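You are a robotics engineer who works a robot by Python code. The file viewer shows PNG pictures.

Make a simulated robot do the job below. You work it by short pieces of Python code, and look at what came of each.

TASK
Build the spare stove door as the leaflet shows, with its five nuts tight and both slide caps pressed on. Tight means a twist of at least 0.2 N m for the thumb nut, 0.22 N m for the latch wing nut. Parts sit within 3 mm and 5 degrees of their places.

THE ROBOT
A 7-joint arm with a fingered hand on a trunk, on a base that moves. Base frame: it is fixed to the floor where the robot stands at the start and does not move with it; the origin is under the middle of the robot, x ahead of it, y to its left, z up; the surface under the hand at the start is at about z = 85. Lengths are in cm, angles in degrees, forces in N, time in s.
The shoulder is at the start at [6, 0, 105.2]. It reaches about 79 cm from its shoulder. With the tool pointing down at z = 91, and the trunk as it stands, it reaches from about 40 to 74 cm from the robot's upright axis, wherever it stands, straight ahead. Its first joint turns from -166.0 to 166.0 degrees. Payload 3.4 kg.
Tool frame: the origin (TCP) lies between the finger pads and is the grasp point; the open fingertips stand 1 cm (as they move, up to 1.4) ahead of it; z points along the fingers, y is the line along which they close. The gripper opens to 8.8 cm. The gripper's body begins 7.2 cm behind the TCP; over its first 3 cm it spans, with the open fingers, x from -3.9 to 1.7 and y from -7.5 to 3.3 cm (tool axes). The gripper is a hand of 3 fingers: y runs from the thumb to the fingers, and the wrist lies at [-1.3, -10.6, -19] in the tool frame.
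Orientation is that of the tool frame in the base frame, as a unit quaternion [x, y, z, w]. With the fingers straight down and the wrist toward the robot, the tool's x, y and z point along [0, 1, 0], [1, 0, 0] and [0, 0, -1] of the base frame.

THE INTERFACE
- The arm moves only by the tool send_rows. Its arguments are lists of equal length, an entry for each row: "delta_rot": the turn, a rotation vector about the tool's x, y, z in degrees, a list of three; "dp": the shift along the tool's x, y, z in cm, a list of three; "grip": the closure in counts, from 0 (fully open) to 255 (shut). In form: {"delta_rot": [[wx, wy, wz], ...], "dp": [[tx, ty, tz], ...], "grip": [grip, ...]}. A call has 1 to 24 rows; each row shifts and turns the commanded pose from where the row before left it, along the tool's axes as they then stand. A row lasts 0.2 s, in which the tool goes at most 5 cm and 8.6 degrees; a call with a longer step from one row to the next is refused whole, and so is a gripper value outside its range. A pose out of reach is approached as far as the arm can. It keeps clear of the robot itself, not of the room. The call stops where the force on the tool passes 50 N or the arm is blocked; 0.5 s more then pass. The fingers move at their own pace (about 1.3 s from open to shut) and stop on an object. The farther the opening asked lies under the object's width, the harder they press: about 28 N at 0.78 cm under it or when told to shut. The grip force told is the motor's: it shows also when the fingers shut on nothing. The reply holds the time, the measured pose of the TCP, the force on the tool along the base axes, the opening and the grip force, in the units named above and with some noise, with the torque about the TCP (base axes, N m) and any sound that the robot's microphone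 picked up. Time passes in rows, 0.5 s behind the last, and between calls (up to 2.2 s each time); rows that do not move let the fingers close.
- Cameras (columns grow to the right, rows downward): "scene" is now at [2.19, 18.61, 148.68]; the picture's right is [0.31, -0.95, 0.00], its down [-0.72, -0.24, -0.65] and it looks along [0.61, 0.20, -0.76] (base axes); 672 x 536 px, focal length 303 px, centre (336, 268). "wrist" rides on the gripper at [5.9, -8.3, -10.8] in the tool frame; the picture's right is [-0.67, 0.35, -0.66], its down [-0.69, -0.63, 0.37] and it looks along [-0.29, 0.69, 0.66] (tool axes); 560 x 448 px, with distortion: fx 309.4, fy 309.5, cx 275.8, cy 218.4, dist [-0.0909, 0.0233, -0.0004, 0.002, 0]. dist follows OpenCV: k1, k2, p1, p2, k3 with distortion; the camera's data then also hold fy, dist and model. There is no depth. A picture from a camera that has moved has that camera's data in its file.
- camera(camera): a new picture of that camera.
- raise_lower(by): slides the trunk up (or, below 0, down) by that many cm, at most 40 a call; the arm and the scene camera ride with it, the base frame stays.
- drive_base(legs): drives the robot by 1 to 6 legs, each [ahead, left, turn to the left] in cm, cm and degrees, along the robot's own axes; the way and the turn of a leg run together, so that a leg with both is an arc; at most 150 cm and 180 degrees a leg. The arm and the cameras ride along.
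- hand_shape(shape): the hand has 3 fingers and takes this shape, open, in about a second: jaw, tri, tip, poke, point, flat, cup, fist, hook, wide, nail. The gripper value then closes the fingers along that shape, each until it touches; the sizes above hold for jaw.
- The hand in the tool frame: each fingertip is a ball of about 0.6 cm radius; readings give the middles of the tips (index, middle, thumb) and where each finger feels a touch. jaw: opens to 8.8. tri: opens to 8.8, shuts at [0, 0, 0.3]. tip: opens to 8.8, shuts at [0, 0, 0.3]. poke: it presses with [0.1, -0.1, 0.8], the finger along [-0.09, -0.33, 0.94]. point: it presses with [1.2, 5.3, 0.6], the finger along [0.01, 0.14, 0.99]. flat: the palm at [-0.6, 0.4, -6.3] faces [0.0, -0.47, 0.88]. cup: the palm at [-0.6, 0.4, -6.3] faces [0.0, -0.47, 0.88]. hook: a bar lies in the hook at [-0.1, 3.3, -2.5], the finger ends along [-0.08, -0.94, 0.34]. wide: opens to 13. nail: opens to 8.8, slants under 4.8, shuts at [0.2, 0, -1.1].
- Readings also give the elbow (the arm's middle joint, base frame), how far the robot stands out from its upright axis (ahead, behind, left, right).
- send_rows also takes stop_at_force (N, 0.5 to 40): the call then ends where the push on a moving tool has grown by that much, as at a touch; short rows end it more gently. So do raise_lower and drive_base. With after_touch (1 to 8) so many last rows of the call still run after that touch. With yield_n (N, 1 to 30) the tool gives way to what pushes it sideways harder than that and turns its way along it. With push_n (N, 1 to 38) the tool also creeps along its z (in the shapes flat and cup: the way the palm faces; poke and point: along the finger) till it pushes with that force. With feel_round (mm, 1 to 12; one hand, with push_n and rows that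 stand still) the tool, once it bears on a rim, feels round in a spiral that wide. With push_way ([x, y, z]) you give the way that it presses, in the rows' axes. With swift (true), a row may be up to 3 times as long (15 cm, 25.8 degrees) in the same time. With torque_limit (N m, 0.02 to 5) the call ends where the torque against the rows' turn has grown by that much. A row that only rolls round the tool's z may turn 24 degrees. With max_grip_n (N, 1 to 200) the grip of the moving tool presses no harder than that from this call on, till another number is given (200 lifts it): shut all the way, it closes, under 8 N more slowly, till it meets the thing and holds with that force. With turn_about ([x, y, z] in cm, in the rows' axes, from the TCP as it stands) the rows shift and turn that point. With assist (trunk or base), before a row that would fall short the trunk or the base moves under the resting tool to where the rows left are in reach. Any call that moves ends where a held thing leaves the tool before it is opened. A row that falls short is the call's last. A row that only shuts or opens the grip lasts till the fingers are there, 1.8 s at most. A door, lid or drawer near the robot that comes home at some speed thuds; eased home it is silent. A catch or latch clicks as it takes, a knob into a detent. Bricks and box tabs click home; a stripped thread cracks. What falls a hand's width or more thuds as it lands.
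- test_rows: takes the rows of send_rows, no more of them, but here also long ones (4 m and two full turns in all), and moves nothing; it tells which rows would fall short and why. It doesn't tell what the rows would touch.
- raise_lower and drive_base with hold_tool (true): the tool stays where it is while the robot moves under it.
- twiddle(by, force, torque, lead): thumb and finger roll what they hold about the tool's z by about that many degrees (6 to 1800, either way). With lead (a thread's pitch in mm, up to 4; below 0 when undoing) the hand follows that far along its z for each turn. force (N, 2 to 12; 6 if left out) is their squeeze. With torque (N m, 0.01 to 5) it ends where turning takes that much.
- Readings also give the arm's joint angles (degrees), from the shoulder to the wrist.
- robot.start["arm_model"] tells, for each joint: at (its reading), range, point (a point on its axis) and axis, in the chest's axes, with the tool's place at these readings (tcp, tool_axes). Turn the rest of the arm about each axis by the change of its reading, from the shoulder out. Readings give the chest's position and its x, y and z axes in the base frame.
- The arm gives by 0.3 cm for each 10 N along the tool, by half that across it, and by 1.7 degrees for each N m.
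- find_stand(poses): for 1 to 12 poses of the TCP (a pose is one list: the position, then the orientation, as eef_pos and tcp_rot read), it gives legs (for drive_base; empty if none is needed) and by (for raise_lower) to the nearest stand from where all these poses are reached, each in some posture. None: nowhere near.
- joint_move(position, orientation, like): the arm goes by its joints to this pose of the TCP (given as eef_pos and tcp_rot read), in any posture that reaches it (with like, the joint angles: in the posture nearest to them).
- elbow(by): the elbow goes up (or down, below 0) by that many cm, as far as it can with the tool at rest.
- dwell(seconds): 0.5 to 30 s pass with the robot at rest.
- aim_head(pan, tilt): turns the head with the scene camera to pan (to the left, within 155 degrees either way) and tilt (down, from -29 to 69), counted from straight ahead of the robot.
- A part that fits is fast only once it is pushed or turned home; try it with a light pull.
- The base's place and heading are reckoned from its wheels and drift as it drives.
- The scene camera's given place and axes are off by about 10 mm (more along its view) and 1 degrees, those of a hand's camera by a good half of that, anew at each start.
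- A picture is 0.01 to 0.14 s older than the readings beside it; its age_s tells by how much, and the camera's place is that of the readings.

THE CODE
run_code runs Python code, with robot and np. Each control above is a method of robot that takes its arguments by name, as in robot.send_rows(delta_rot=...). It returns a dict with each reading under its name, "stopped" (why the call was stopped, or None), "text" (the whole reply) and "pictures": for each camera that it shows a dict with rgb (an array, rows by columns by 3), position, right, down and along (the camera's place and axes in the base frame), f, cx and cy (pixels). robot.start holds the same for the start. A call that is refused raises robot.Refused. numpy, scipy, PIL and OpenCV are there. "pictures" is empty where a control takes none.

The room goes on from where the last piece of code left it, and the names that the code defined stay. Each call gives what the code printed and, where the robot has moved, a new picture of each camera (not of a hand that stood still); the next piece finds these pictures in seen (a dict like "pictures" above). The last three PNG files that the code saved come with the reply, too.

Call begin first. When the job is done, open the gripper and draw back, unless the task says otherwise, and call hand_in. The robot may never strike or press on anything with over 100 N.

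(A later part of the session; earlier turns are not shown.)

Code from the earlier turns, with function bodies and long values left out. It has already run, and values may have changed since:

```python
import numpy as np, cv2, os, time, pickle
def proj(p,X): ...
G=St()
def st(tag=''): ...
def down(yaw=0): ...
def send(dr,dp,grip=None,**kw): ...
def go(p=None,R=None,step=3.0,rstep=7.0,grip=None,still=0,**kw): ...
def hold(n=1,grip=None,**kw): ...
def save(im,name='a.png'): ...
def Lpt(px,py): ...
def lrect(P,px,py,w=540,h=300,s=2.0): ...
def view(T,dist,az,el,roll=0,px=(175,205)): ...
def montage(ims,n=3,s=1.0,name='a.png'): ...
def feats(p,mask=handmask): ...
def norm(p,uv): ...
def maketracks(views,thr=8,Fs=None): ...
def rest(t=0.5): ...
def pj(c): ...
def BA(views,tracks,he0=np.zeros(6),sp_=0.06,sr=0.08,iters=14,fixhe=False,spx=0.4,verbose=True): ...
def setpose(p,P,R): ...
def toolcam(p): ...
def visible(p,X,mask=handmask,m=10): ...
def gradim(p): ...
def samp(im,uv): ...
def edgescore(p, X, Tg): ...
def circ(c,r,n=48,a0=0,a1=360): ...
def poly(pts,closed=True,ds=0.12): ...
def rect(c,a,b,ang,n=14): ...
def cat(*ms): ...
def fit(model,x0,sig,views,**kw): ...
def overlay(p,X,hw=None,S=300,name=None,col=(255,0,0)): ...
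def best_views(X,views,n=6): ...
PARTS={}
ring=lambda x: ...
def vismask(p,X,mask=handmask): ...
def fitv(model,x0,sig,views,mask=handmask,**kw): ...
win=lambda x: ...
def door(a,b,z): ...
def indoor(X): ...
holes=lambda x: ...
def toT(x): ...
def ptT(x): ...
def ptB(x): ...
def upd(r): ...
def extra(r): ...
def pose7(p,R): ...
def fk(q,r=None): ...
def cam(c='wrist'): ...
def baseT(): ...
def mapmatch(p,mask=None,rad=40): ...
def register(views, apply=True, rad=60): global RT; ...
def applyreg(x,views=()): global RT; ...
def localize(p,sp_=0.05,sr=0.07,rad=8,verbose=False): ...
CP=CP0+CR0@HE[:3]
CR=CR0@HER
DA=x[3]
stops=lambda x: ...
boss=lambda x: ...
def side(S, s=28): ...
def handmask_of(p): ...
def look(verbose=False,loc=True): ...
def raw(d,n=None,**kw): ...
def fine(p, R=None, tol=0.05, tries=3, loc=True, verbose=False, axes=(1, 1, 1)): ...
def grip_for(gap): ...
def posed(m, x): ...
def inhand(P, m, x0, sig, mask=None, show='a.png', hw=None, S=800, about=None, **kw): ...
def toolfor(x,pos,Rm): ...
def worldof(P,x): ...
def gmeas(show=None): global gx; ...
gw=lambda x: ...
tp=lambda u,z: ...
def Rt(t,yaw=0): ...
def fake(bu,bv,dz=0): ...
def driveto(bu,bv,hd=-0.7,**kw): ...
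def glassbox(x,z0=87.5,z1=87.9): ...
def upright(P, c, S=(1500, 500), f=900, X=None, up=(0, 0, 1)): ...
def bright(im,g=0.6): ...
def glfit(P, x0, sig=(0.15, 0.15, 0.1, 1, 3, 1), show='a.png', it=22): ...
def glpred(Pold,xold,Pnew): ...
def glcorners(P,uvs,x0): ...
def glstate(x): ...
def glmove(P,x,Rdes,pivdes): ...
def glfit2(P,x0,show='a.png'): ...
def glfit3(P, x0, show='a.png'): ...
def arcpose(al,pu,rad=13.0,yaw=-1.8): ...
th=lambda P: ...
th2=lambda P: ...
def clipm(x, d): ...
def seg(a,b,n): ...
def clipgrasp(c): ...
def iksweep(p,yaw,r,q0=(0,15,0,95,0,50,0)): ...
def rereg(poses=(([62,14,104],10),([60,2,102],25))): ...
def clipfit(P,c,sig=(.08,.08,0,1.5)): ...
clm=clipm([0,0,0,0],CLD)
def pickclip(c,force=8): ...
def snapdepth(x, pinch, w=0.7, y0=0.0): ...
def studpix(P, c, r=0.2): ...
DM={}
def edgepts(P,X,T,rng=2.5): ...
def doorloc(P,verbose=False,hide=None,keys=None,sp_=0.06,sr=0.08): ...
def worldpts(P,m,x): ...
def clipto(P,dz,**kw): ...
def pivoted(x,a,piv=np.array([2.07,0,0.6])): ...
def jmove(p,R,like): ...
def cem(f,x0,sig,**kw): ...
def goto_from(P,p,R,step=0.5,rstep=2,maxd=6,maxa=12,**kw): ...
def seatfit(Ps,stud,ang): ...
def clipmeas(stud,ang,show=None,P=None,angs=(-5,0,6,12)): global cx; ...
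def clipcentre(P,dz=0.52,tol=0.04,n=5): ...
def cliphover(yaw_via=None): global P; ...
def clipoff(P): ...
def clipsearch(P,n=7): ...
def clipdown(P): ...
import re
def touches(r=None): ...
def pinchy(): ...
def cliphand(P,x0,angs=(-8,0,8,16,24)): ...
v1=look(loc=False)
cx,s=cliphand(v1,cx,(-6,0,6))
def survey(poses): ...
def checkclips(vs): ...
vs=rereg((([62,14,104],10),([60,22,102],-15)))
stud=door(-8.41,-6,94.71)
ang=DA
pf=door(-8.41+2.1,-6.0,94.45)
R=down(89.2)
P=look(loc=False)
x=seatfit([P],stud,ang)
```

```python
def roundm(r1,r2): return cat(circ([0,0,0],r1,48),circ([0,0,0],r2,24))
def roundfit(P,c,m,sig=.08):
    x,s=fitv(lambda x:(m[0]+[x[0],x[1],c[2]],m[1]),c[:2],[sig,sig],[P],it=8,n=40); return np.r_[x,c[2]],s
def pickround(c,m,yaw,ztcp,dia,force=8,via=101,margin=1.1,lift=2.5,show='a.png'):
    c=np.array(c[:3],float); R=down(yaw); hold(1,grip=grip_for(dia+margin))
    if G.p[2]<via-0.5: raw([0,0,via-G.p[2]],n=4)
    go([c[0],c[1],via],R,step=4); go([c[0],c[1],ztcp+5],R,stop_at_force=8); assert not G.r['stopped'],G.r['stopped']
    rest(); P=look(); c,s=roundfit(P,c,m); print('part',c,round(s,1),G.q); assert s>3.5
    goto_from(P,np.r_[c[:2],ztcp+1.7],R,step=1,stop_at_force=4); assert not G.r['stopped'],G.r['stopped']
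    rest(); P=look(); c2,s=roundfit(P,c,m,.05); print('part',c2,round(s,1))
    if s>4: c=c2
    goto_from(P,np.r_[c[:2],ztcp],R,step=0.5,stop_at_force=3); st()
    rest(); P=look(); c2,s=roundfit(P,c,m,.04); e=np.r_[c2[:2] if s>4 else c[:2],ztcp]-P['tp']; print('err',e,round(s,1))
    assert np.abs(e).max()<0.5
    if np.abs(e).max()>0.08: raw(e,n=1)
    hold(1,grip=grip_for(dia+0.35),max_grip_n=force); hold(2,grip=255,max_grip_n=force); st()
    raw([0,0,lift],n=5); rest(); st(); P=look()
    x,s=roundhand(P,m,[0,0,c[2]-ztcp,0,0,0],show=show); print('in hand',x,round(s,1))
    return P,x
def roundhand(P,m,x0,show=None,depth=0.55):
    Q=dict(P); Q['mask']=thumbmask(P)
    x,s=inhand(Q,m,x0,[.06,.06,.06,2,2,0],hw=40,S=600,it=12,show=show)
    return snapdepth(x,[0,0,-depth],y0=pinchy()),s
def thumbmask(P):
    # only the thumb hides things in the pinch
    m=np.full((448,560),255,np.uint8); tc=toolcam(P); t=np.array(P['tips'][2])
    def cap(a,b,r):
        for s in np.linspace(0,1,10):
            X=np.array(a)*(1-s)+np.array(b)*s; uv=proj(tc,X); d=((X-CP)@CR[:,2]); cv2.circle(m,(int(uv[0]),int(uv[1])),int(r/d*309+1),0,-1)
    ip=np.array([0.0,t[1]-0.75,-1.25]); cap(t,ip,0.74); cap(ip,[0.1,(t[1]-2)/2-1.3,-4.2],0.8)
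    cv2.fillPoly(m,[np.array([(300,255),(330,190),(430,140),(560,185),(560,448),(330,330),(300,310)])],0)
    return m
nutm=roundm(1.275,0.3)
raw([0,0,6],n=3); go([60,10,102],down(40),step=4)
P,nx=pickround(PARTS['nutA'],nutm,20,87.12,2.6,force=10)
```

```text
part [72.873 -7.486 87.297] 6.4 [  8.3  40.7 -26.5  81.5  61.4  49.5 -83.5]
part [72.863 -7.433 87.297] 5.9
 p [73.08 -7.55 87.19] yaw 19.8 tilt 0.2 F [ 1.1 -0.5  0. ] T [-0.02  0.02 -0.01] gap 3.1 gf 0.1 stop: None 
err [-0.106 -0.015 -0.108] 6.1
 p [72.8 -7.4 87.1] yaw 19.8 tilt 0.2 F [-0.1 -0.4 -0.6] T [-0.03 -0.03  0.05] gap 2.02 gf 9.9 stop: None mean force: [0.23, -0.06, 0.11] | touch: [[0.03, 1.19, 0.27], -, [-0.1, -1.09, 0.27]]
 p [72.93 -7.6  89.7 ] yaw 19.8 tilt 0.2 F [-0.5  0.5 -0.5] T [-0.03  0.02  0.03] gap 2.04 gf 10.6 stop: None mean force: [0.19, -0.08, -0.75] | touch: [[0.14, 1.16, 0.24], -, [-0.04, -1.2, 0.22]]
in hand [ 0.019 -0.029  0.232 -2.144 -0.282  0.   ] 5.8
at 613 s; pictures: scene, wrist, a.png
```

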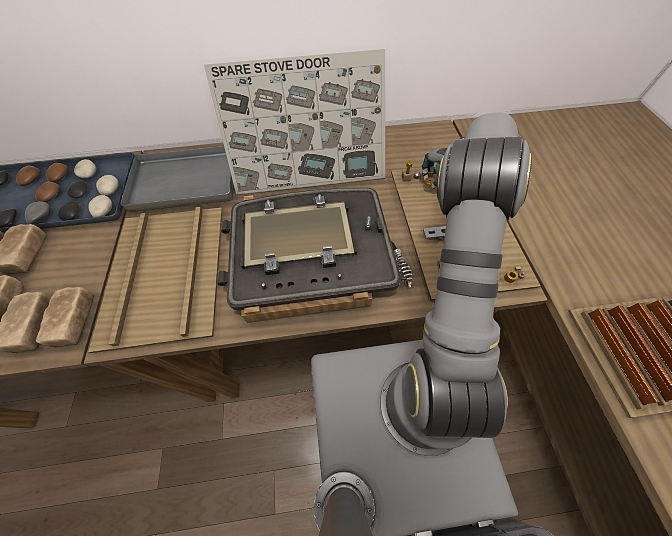

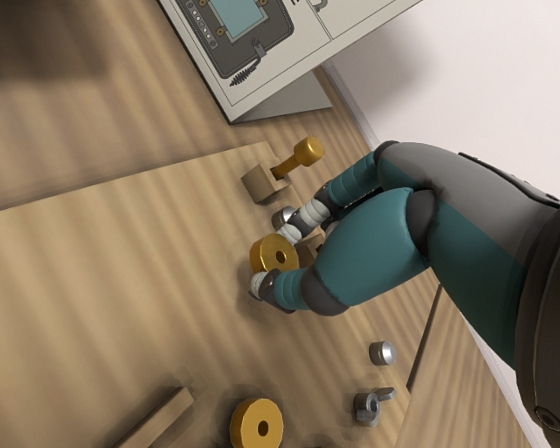

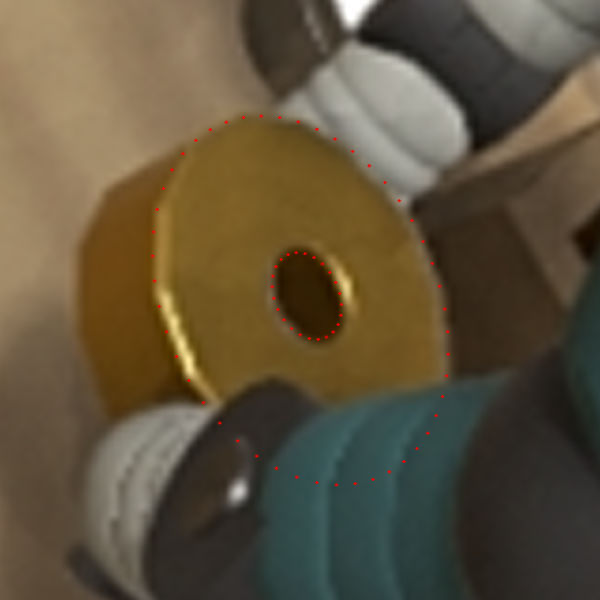

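```python
def partmeas(m,target,h,hide_r,show=None,depth=0.55,P=None,smin=4):
    global nx
    if P is None: rest(); P=look(loc=False)
    x,s=roundhand(P,m,nx,depth=depth); assert s>smin and touches()[2] is not None,('poor fit',s); nx=x
    pw,Rw=worldof(P,nx); hide=np.vstack([circ(pw,hide_r)[0],circ(pw-h*Rw[:,2],hide_r)[0]]); X=doorloc(P,hide=hide)
    pw,Rw=worldof(P,nx); n=Rw[:,2]; n=np.array([0,0,1.])+0.6*(n-[0,0,1]); P['bot']=pw-h*n
    print('hand',nx.round(2),'%.1f'%s,'| bottom-target',(P['bot']-target).round(2),'tilt',np.degrees(Rw[:2,2]).round(1),'F',G.fm.round(1),'T',G.tq.round(2),'loc',P['dx'][:3].round(2))
    if show: montage([overlay(P,np.vstack([X,worldpts(P,m,nx)]),S=700,hw=200),overlay(P,np.vstack([circ(target,0.2,24)[0],worldpts(P,m,nx),hide[48:]]),S=700,hw=45)],2,1,show)
    return P
def partcentre(meas,target,dz,tol=0.04,n=5,P=None):
    P=P or meas()
    for k in range(n):
        e=target+[0,0,dz]-P['bot']
        if np.abs(e[:2]).max()<tol and abs(e[2])<0.12: break
        assert np.abs(e[:2]).max()<0.8 and abs(e[2])<4
        if abs(e[2])<0.1: e[2]=0
        raw(e,n=max(1,int(abs(e[2])/0.5)+1),stop_at_force=4); P=meas()
    return P
stud=door(-8.41,-6,94.71); NH=1.25
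raw([0,0,11],n=4); go([60,10,101],down(60),step=3); go(stud+[0,0,3.5],down(110),step=2.5); st(); print(G.q,[l for l in G.r['text'].split('\n') if 'allow' in l])
meas=lambda show=None: partmeas(nutm,stud,NH,1.4,show)
P=meas(); P=partcentre(meas,stud,0.9,tol=0.1,P=P); P=partcentre(meas,stud,0.3,P=P); P=partmeas(nutm,stud,NH,1.4,'a.png',P=P)
```

```text
p [51.19 22.07 97.91] yaw 110.2 tilt 0.1 F [ 0.2  0.6 -0.3] T [ 0.01  0.01 -0.01] gap 1.94 gf 10.3 stop: None touch: [[0.03, 1.16, 0.29], -, [0.03, -1.22, 0.38]]
[ -14.9    7.5  -10.3  114.6   38.4   74.2 -122.6] ["joints allow a turn about the tool's z of: [110.0, -130.0]"]
hand [ 0.01 -0.    0.25 -0.68  0.48 -0.  ] 7.2 | bottom-target [-0.05 -0.19  2.27] tilt [-0.7  0.2] F [-0.   0.  -0.2] T [ 0.05 -0.    0.01] loc [-0.03 -0.15  0.02]
hand [ 0.01 -0.    0.24 -0.5  -0.08 -0.  ] 6.8 | bottom-target [0.08 0.08 0.95] tilt [-0.3 -0.3] F [ 0.1  0.1 -0.6] T [-0.   -0.01  0.01] loc [-0.02 -0.15 -0.02]
hand [ 0.    0.01  0.26 -0.54 -0.1  -0.  ] 6.8 | bottom-target [-0.12 -0.01  0.37] tilt [-0.3 -0.3] F [ 0.3  0.2 -0.7] T [ 0.02 -0.01  0.  ] loc [ 0.02 -0.12 -0.02]
hand [ 0.01  0.    0.25 -0.73 -0.81 -0.  ] 6.9 | bottom-target [0.01 0.   0.33] tilt [-0.3 -1.1] F [-0.   0.5 -0.5] T [ 0.    0.   -0.01] loc [-0.01 -0.08  0.09]
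hand [-0.    0.01  0.26 -0.5  -0.43 -0.  ] 6.9 | bottom-target [ 0.02 -0.03  0.37] tilt [-0.2 -0.7] F [-0.   0.5 -0.5] T [ 0.    0.   -0.01] loc [ 0.02 -0.02  0.03]
at 623 s; pictures: scene, wrist, a.png
```

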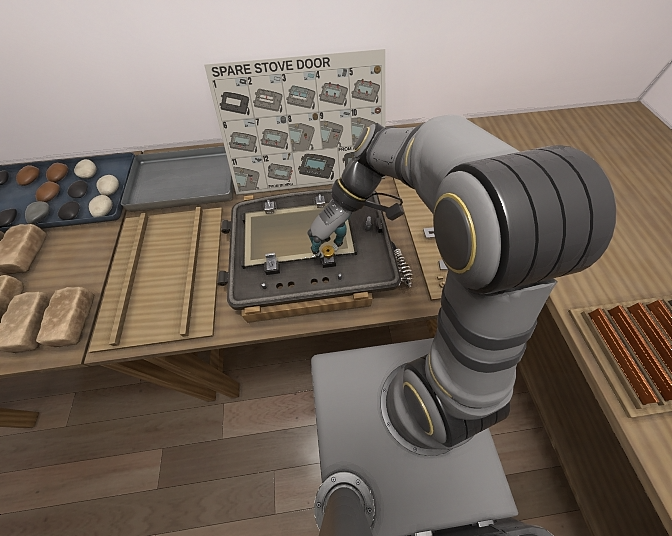

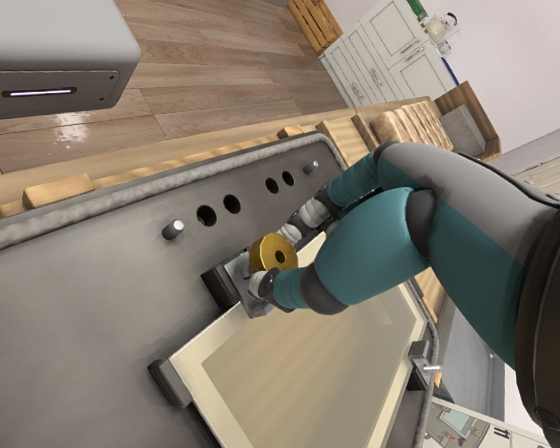

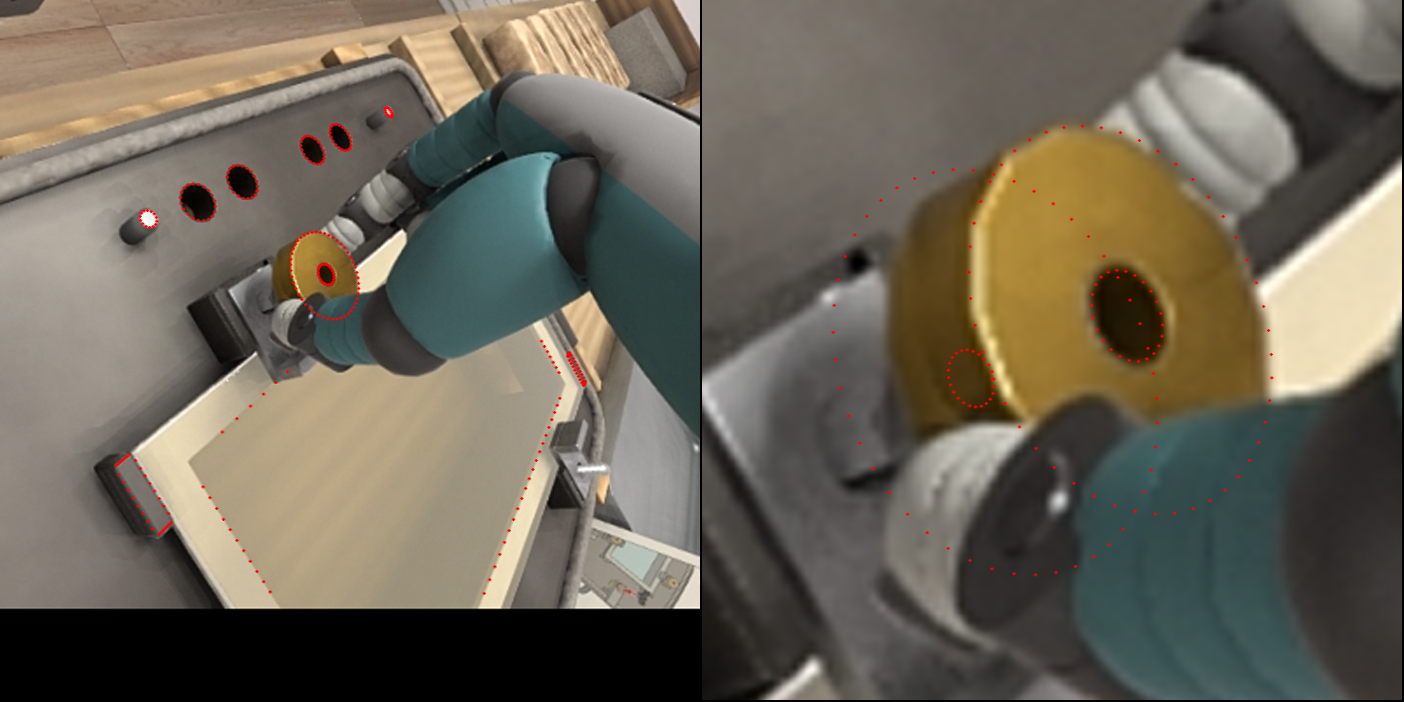

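```python
import inspect
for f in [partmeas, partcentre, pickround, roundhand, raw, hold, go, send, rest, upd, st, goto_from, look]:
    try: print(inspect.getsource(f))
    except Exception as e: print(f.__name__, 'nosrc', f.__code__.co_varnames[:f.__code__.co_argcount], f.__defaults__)
st()
P=meas('m.png')
print(P['bot'], stud, nx)
```

```text
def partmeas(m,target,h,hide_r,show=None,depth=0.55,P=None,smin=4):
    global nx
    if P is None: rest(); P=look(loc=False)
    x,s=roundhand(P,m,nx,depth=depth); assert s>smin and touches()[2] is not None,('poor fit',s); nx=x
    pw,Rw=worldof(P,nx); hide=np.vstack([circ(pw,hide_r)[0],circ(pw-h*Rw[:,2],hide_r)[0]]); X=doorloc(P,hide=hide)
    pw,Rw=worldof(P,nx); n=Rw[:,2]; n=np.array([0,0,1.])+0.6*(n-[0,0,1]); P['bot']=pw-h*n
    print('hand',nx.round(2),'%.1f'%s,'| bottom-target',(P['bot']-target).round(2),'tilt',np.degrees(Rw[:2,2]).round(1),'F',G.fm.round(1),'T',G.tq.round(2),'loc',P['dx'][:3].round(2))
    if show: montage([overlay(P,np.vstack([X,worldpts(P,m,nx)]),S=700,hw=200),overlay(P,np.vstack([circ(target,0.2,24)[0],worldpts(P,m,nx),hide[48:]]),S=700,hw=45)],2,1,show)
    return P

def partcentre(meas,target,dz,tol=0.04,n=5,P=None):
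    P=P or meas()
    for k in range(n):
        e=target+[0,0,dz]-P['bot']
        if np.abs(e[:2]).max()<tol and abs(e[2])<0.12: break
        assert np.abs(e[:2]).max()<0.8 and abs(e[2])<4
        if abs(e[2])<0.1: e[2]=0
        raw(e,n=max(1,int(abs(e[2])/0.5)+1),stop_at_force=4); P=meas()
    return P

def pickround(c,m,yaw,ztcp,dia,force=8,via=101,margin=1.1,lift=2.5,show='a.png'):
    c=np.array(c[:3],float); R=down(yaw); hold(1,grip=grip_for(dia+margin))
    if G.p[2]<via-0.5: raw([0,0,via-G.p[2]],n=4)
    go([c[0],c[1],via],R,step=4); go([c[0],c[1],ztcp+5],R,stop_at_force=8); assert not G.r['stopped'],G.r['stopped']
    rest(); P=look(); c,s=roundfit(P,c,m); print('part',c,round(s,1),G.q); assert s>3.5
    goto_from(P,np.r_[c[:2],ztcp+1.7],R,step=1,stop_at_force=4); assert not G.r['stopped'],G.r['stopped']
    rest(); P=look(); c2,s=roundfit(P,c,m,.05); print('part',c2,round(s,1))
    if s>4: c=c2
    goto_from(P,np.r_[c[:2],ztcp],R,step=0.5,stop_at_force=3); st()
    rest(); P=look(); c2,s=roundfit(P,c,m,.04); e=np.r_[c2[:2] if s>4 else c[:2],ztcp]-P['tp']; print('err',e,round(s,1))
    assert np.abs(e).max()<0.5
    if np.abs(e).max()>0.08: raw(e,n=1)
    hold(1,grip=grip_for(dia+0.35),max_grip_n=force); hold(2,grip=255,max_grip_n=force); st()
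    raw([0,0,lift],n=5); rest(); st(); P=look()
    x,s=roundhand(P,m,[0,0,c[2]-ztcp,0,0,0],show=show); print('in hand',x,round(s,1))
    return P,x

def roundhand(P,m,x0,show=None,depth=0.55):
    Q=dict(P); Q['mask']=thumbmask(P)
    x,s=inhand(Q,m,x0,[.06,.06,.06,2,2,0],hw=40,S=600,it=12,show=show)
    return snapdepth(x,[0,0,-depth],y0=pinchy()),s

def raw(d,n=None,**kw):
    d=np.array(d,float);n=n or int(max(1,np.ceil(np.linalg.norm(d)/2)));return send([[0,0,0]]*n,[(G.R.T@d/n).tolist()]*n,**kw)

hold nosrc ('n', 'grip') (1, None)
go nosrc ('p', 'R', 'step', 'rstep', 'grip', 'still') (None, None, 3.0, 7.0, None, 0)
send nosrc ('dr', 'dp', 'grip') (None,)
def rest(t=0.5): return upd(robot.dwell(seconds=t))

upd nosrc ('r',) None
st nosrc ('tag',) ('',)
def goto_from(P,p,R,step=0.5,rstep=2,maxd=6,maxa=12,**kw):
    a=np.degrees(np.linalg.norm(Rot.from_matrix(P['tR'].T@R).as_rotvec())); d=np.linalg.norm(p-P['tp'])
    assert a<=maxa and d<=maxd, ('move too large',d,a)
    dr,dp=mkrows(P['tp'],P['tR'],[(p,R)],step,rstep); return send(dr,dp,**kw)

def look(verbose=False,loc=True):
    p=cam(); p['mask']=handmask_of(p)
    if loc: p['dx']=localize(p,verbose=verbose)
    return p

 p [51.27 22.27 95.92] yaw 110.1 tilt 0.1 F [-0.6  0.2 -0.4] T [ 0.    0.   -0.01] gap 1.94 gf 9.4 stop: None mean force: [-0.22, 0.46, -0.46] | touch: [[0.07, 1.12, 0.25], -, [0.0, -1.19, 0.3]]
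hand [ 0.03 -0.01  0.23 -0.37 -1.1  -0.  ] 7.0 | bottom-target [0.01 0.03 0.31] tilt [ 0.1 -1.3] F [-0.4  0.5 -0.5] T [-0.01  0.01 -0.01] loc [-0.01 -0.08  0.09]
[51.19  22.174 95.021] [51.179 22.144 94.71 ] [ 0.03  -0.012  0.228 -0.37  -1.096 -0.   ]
at 624 s; pictures: scene, wrist, m.png
```

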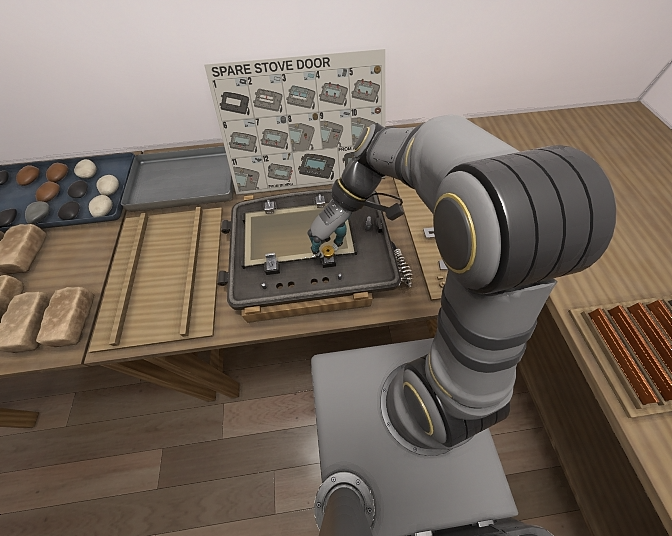

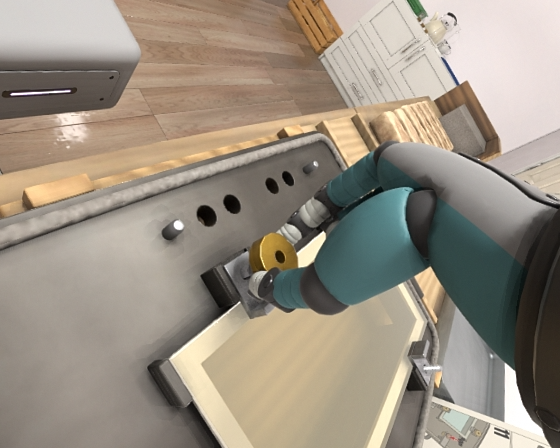

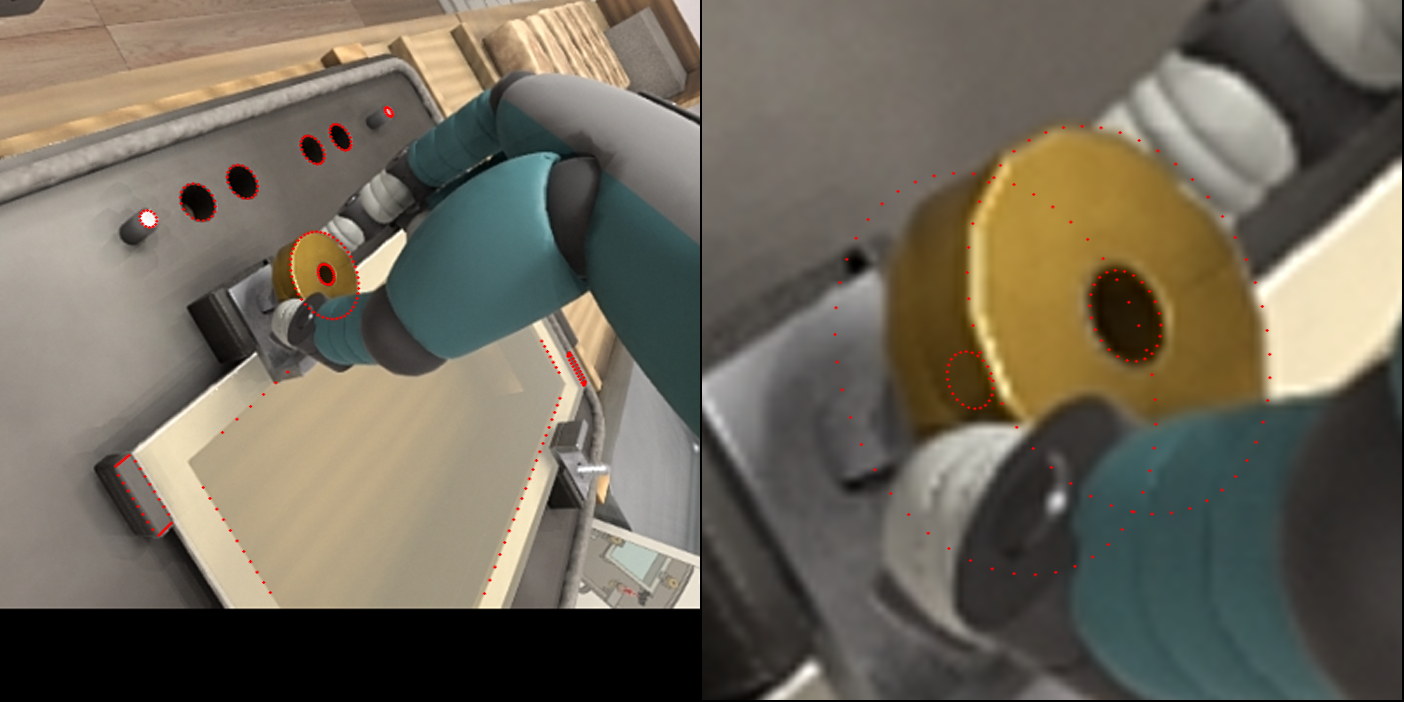

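```python
raw([0,0,-0.8],n=8,stop_at_force=2.0); st()
P=meas('m.png')
```

```text
p [51.18 22.32 95.24] yaw 110.1 tilt 0.1 F [0.7 0.6 0. ] T [ 0.01  0.04 -0.03] gap 1.94 gf 10.2 stop: None touch: [[0.09, 1.16, 0.31], -, [0.02, -1.2, 0.28]]
hand [ 0.06 -0.02  0.2  -0.7  -0.93 -0.  ] 6.7 | bottom-target [ 0.03  0.1  -0.45] tilt [-0.2 -1.2] F [ 0.1  0.3 -0.6] T [-0.02 -0.05  0.  ] loc [ 0.02 -0.15  0.02]
at 626 s; pictures: scene, wrist, m.png
```

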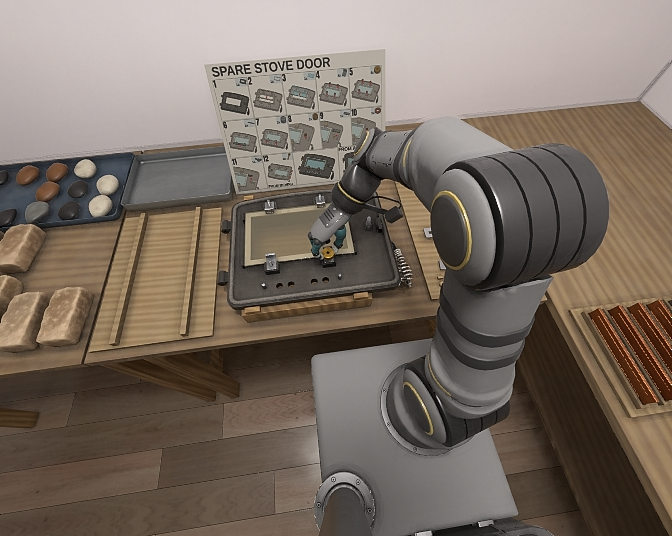

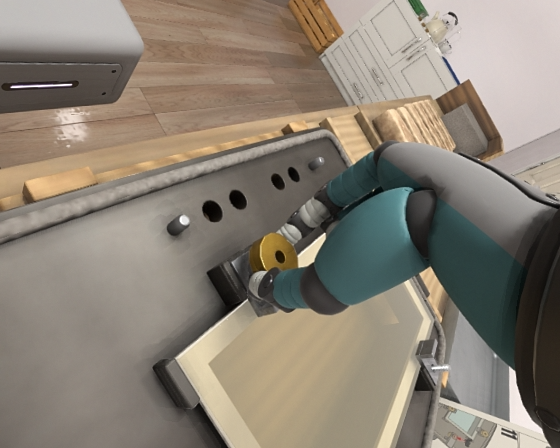

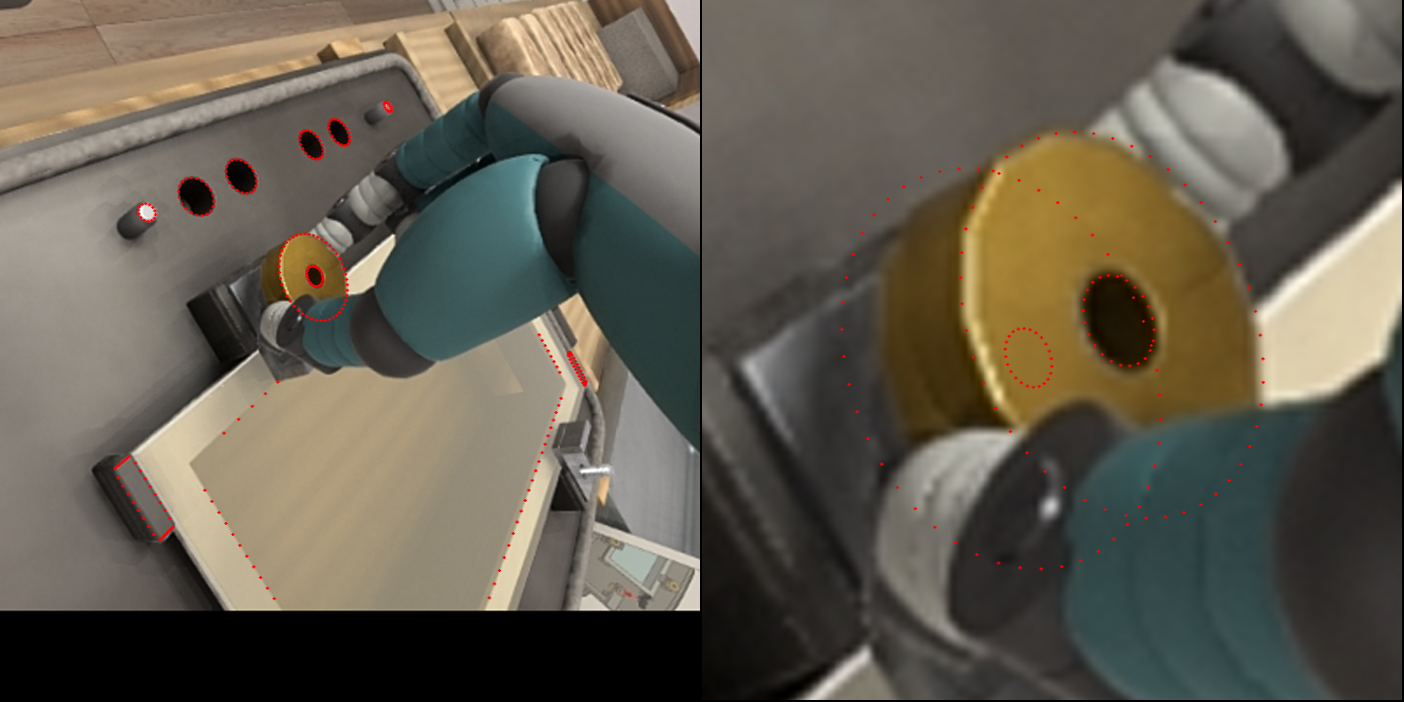

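```python
raw([0,-0.05,-0.4],n=5,stop_at_force=2.0); st()
P=meas('m.png')
```

```text
p [51.27 22.2  94.74] yaw 110.1 tilt 0.1 F [-0.3  0.3  0.5] T [0.01 0.01 0.01] gap 1.98 gf 9.8 stop: None touch: [[0.11, 1.18, 0.32], -, [0.01, -1.16, 0.3]]
hand [ 0.01 -0.01  0.26 -1.03 -1.03 -0.  ] 6.7 | bottom-target [ 0.02  0.   -0.86] tilt [-0.5 -1.4] F [ 0.3 -0.   1.1] T [-0.    0.02  0.02] loc [-0.01 -0.13  0.06]
at 628 s; pictures: scene, wrist, m.png
```

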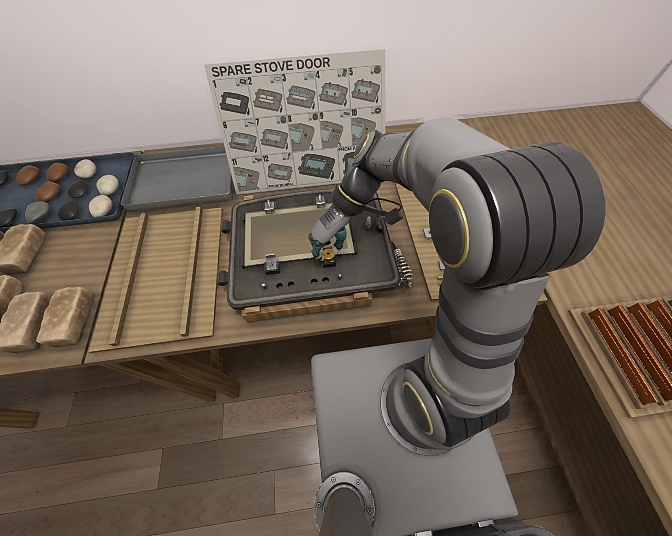

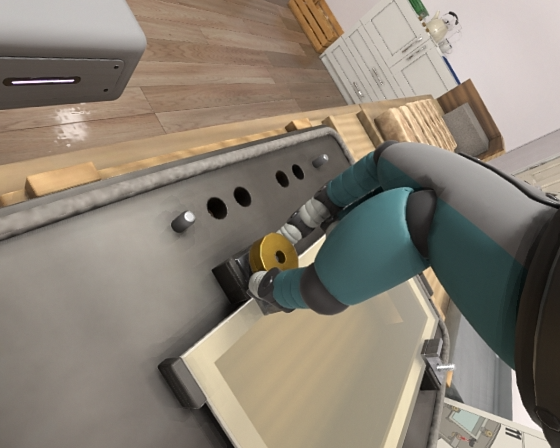

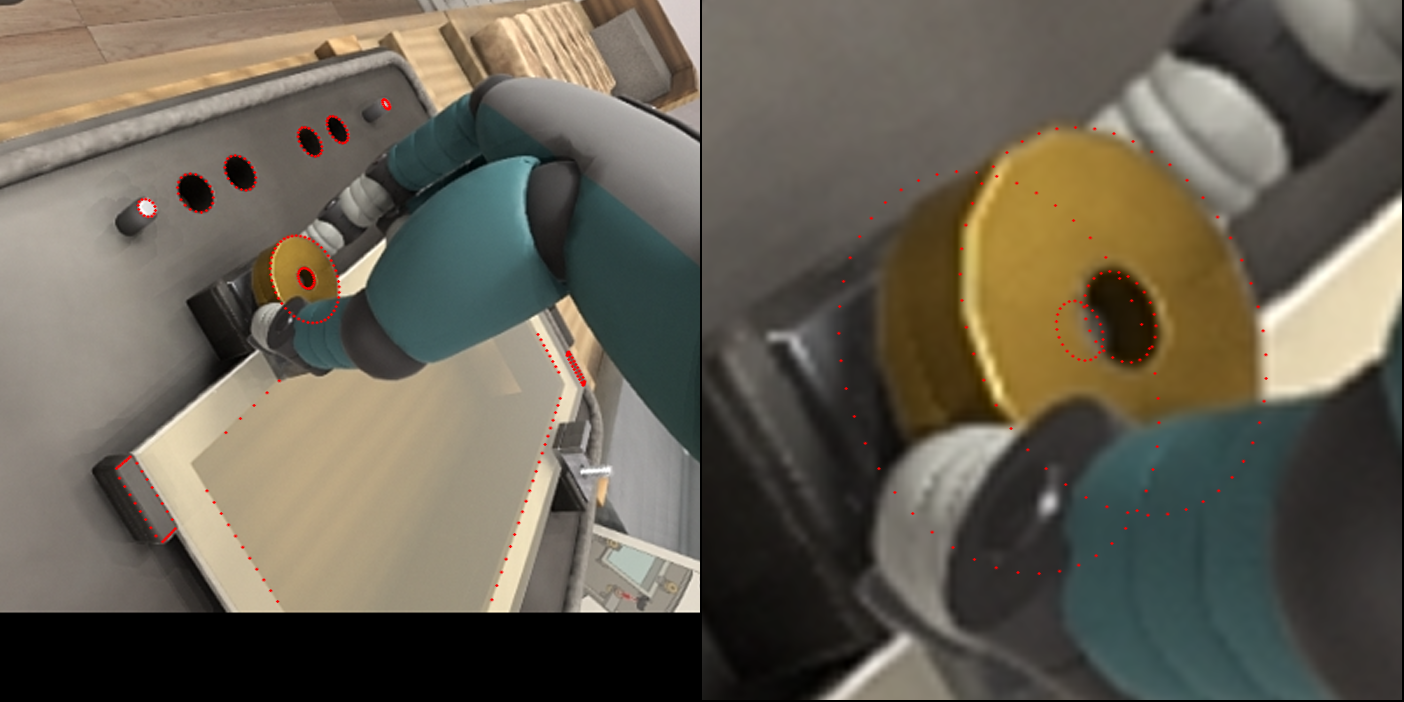

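```python
send([[0,0,5]]*4,[[0,0,0]]*4,push_n=2.5); st(); print(G.r['text'])
P=meas()
r=upd(robot.twiddle(by=360,lead=1.0,torque=0.26,force=8)); print(r['text'])
st(); rest(); P=look(); crop_=overlay(P,circ(stud,0.2,24)[0],S=700,hw=60); save(crop_,'m.png')
```

```text
p [51.24 22.19 94.69] yaw 90.0 tilt 0.2 F [-0.8  1.   2.7] T [0.06 0.04 0.04] gap 1.89 gf 9.7 stop: None touch: [[0.11, 1.21, 0.29], -, [-0.1, -1.2, 0.23]]
clock: 629.0
eef_pos: [39.32, 39.51, 94.69]
tcp_rot: [-0.193, 0.981, 0.001, -0.001]
ft_force: [-1.1, 0.6, 2.7]
torque: [0.04, 0.06, 0.04]
finger_gap: 1.89
finger_force: 9.7
shape: tip
fingertips: [[0.14, 1.55, 0.27], [-0.63, -0.07, -4.87], [-0.14, -1.56, 0.19]]
touch: [[0.11, 1.21, 0.29], -, [-0.1, -1.2, 0.23]]
joint angles: [-14.4, 4.0, -10.6, 125.4, 46.0, 58.3, -114.6]
elbow: [20.91, 19.19, 130.77]
joints allow a turn about the tool's z of: [60.0, -150.0]
trunk travel left (down, up): [-52.4, 6.6]
robot x, y, heading: [10.57, 14.11, 21.2]
stands out: [42.2, 26.5, 26.3, 27.5]
chest position: [10.56, 14.51, 105.13]
chest axes: [[0.9305, 0.3664, 0.0006], [-0.3664, 0.9305, -0.0007], [-0.0009, 0.0005, 1.0]]
head pan, tilt: [-7.9, 58.1]
hand [-0.02 -0.02  0.29 -0.22 -0.13 -0.  ] 6.9 | bottom-target [-0.   -0.03 -0.85] tilt [-0.2 -0.1] F [-1.   1.9  2.3] T [ 0.05 -0.01  0.02] loc [-0.03 -0.02  0.05]
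clock: 650.0
eef_pos: [39.35, 39.51, 94.68]
tcp_rot: [-0.193, 0.981, 0.001, 0.0]
ft_force: [0.3, -0.6, 0.4]
torque: [0.0, -0.03, -0.01]
finger_gap: 2.17
finger_force: 0.0
shape: tip
fingertips: [[0.66, 1.8, 0.35], [-0.72, -0.19, -4.31], [-0.67, -1.84, 0.31]]
joint angles: [-14.4, 4.1, -10.6, 125.4, 46.0, 58.2, -114.7]
elbow: [20.91, 19.19, 130.77]
trunk travel left (down, up): [-52.4, 6.6]
robot x, y, heading: [10.58, 14.11, 21.2]
stands out: [42.2, 26.5, 26.3, 27.5]
chest position: [10.59, 14.5, 105.13]
chest axes: [[0.9305, 0.3663, 0.0004], [-0.3663, 0.9305, -0.0006], [-0.0006, 0.0004, 1.0]]
head pan, tilt: [-7.9, 58.1]
fingers rolled: 363.0
strokes: 10
 p [51.26 22.18 94.68] yaw 90.0 tilt 0.1 F [ 0.1 -0.7  0.4] T [-0.01 -0.03 -0.01] gap 2.17 gf 0.0 stop: None fingers rolled: 363.0 | strokes: 10
at 650 s; pictures: scene, wrist, m.png
```

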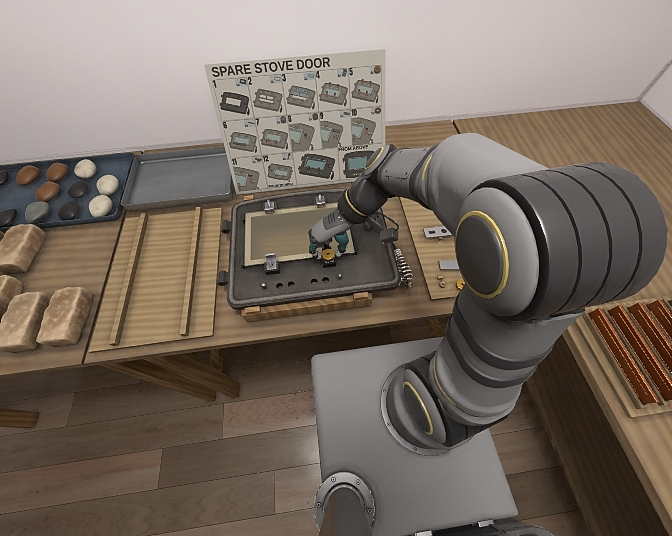

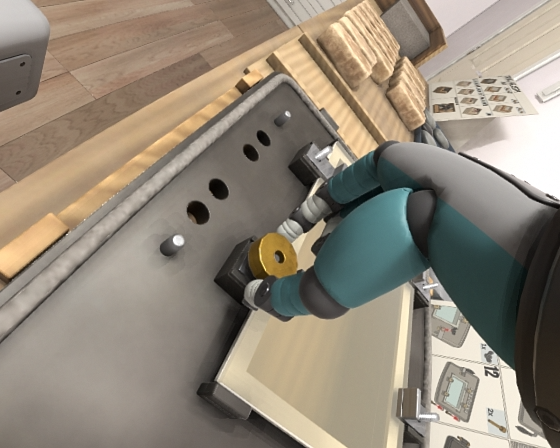

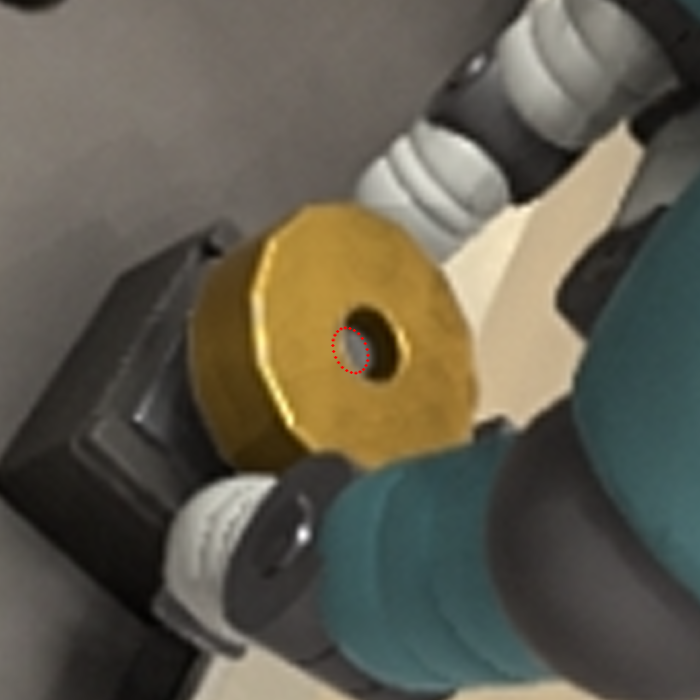

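```python
def nutz(P,c,z0,m=None,show=None):
    m=m or nutm
    X=doorloc(P,hide=np.vstack([circ(np.r_[c[:2],z0],1.6)[0],circ(np.r_[c[:2],z0-1.2],1.6)[0]]))
    Q=dict(P); Q['mask']=thumbmask(P)
    cc,s=roundfit(Q,np.r_[c[:2],z0],m)
    # slide along the ray until nearest to the axis
    o=P['position']; d=cc-o; t=((c[:2]-o[:2])@d[:2])/(d[:2]@d[:2]); p=o+t*d
    print('nut top',p.round(2),'side err %.2f'%np.linalg.norm(p[:2]-c[:2]),'score %.1f'%s,'tcp z',G.p[2].round(2))
    if show: save(overlay(P,np.vstack([circ(p,1.3)[0],circ(p,0.3)[0]]),S=600,hw=60),show)
    return p[2]
print(P.keys())
z=nutz(P,stud,95.0,show='m.png')
```

```text
dict_keys(['position', 'right', 'down', 'along', 'f', 'cx', 'cy', 'fy', 'dist', 'model', 'age_s', 'rgb', 'tp', 'tR', 'cam', 'q', 'base', 'tips', 'id', 'gap', 'mask', 'dx'])
nut top [51.19 22.14 94.96] side err 0.01 score 6.9 tcp z 94.68
at 650 s; pictures: m.png
```

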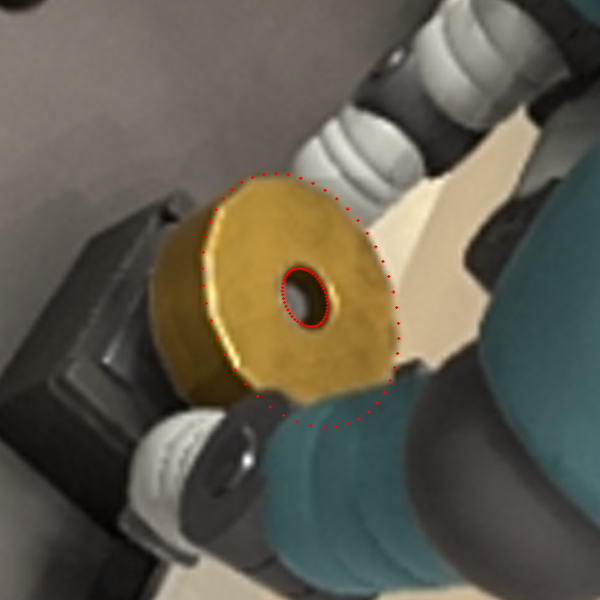

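```python
def tw(by,lead=1.0,torque=0.26,force=8):
    r=upd(robot.twiddle(by=by,lead=lead,torque=torque,force=force)); st(); return r
r=tw(720); rest(); P=look(); z=nutz(P,stud,94.75,show='m.png')
```

```text
p [51.23 22.28 94.58] yaw 90.0 tilt 0.1 F [ 0.2  0.7 -0.3] T [-0.01 -0.03  0.  ] gap 2.66 gf 0.1 stop: None mean force: [0.48, -0.08, 0.27] | fingers rolled: 724.0 | strokes: 18
nut top [51.19 22.14 94.74] side err 0.02 score 6.2 tcp z 94.58
at 689 s; pictures: scene, wrist, m.png
```

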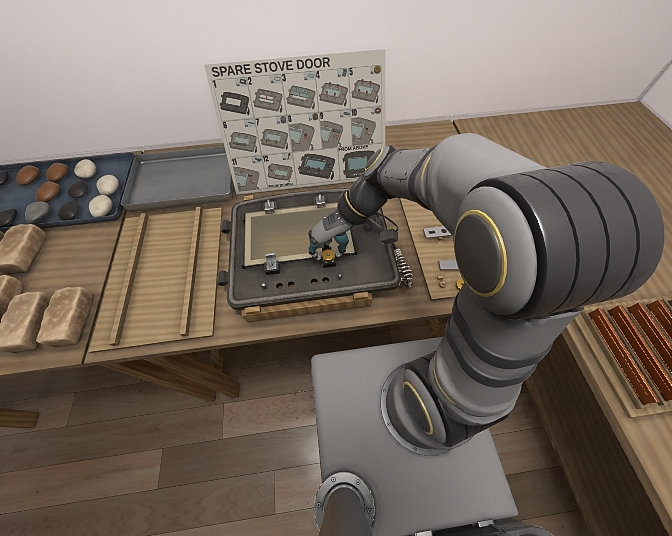

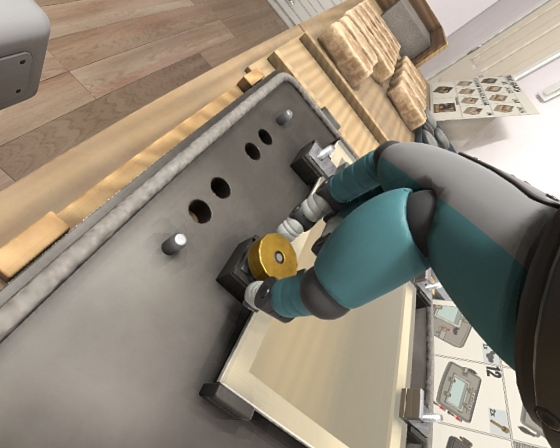

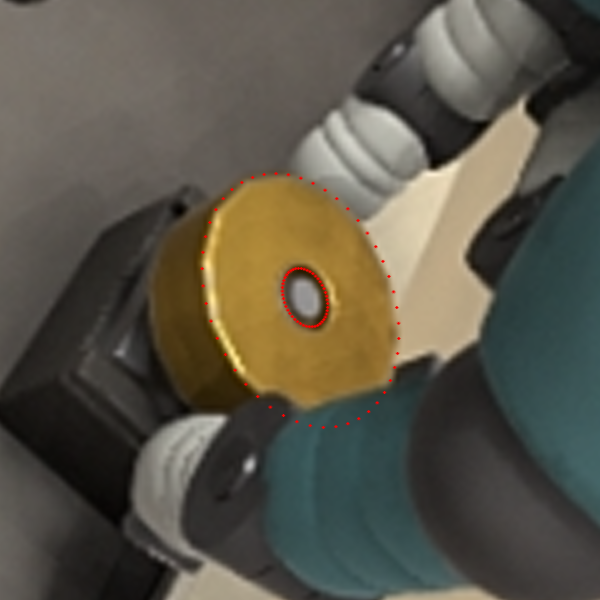

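```python
r=tw(1000); print(r['text']); rest(); P=look(); z=nutz(P,stud,94.55,show='m.png')
```

```text
p [51.34 23.62 94.35] yaw 16.0 tilt 0.2 F [0.5 0.3 0.6] T [-0.02 -0.02 -0.01] gap 5.07 gf 0.0 stop: None mean force: [-1.74, 0.69, 0.17] | fingers rolled: 482.0 | strokes: 10
clock: 767.4
eef_pos: [38.88, 40.87, 94.35]
tcp_rot: [0.436, 0.9, -0.001, 0.001]
ft_force: [0.3, 0.5, 0.6]
mean force: [-1.74, 0.69, 0.17]
torque: [-0.01, -0.03, -0.01]
finger_gap: 5.07
finger_force: 0.0
shape: tip
fingertips: [[-0.02, 3.1, 0.41], [-0.7, -0.31, -4.02], [0.01, -3.17, 0.17]]
joint angles: [11.6, -18.1, 35.2, 145.6, 22.3, 13.3, -11.4]
elbow: [10.69, 17.52, 130.75]
trunk travel left (down, up): [-52.4, 6.6]
robot x, y, heading: [10.58, 14.11, 21.2]
stands out: [40.3, 26.5, 26.3, 27.5]
chest position: [10.56, 14.5, 105.16]
chest axes: [[0.9305, 0.3664, 0.0007], [-0.3664, 0.9305, -0.0007], [-0.0009, 0.0004, 1.0]]
head pan, tilt: [-7.9, 58.1]
fingers rolled: 482.0
strokes: 10
nut top [51.2  22.19 94.67] side err 0.06 score 7.0 tcp z 94.35
at 768 s; pictures: scene, wrist, m.png
```

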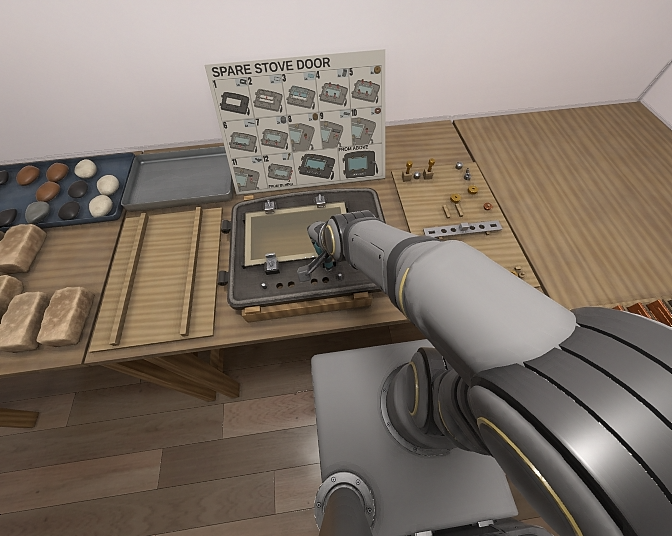

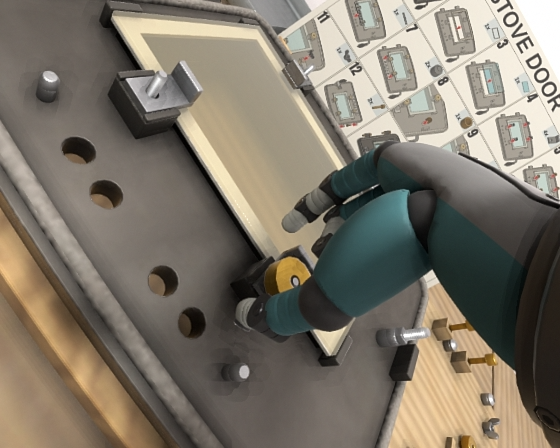

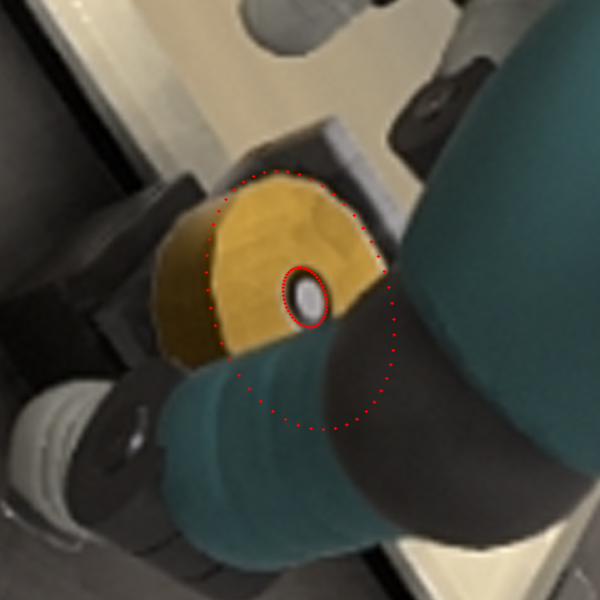

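```python
print({k:v for k,v in r.items() if k not in ('pictures','text')})
raw([0,0,4],n=5,stop_at_force=6); st()
rest(); P=look(); z=nutz(P,stud,94.6); save(overlay(P,circ(stud,0.2,24)[0],S=700,hw=60),'m.png')
```

```text
{'stopped': None, 'clock': 767.4, 'eef_pos': [38.88, 40.87, 94.35], 'tcp_rot': [0.436, 0.9, -0.001, 0.001], 'ft_force': [0.3, 0.5, 0.6], 'mean force': [-1.74, 0.69, 0.17], 'torque': [-0.01, -0.03, -0.01], 'finger_gap': 5.07, 'finger_force': 0.0, 'shape': 'tip', 'fingertips': [[-0.02, 3.1, 0.41], [-0.7, -0.31, -4.02], [0.01, -3.17, 0.17]], 'joint angles': [11.6, -18.1, 35.2, 145.6, 22.3, 13.3, -11.4], 'elbow': [10.69, 17.52, 130.75], 'trunk travel left (down, up)': [-52.4, 6.6], 'robot x, y, heading': [10.58, 14.11, 21.2], 'stands out': [40.3, 26.5, 26.3, 27.5], 'chest position': [10.56, 14.5, 105.16], 'chest axes': [[0.9305, 0.3664, 0.0007], [-0.3664, 0.9305, -0.0007], [-0.0009, 0.0004, 1.0]], 'head pan, tilt': [-7.9, 58.1], 'fingers rolled': 482.0, 'strokes': 10}
 p [51.36 23.63 98.63] yaw 16.0 tilt 0.1 F [-0.3  0.9  0.6] T [ 0.01 -0.03  0.01] gap 0.01 gf 10.2 stop: None 
nut top [51.18 22.15 94.71] side err 0.01 score 7.7 tcp z 98.63
at 771 s; pictures: scene, wrist, m.png
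```

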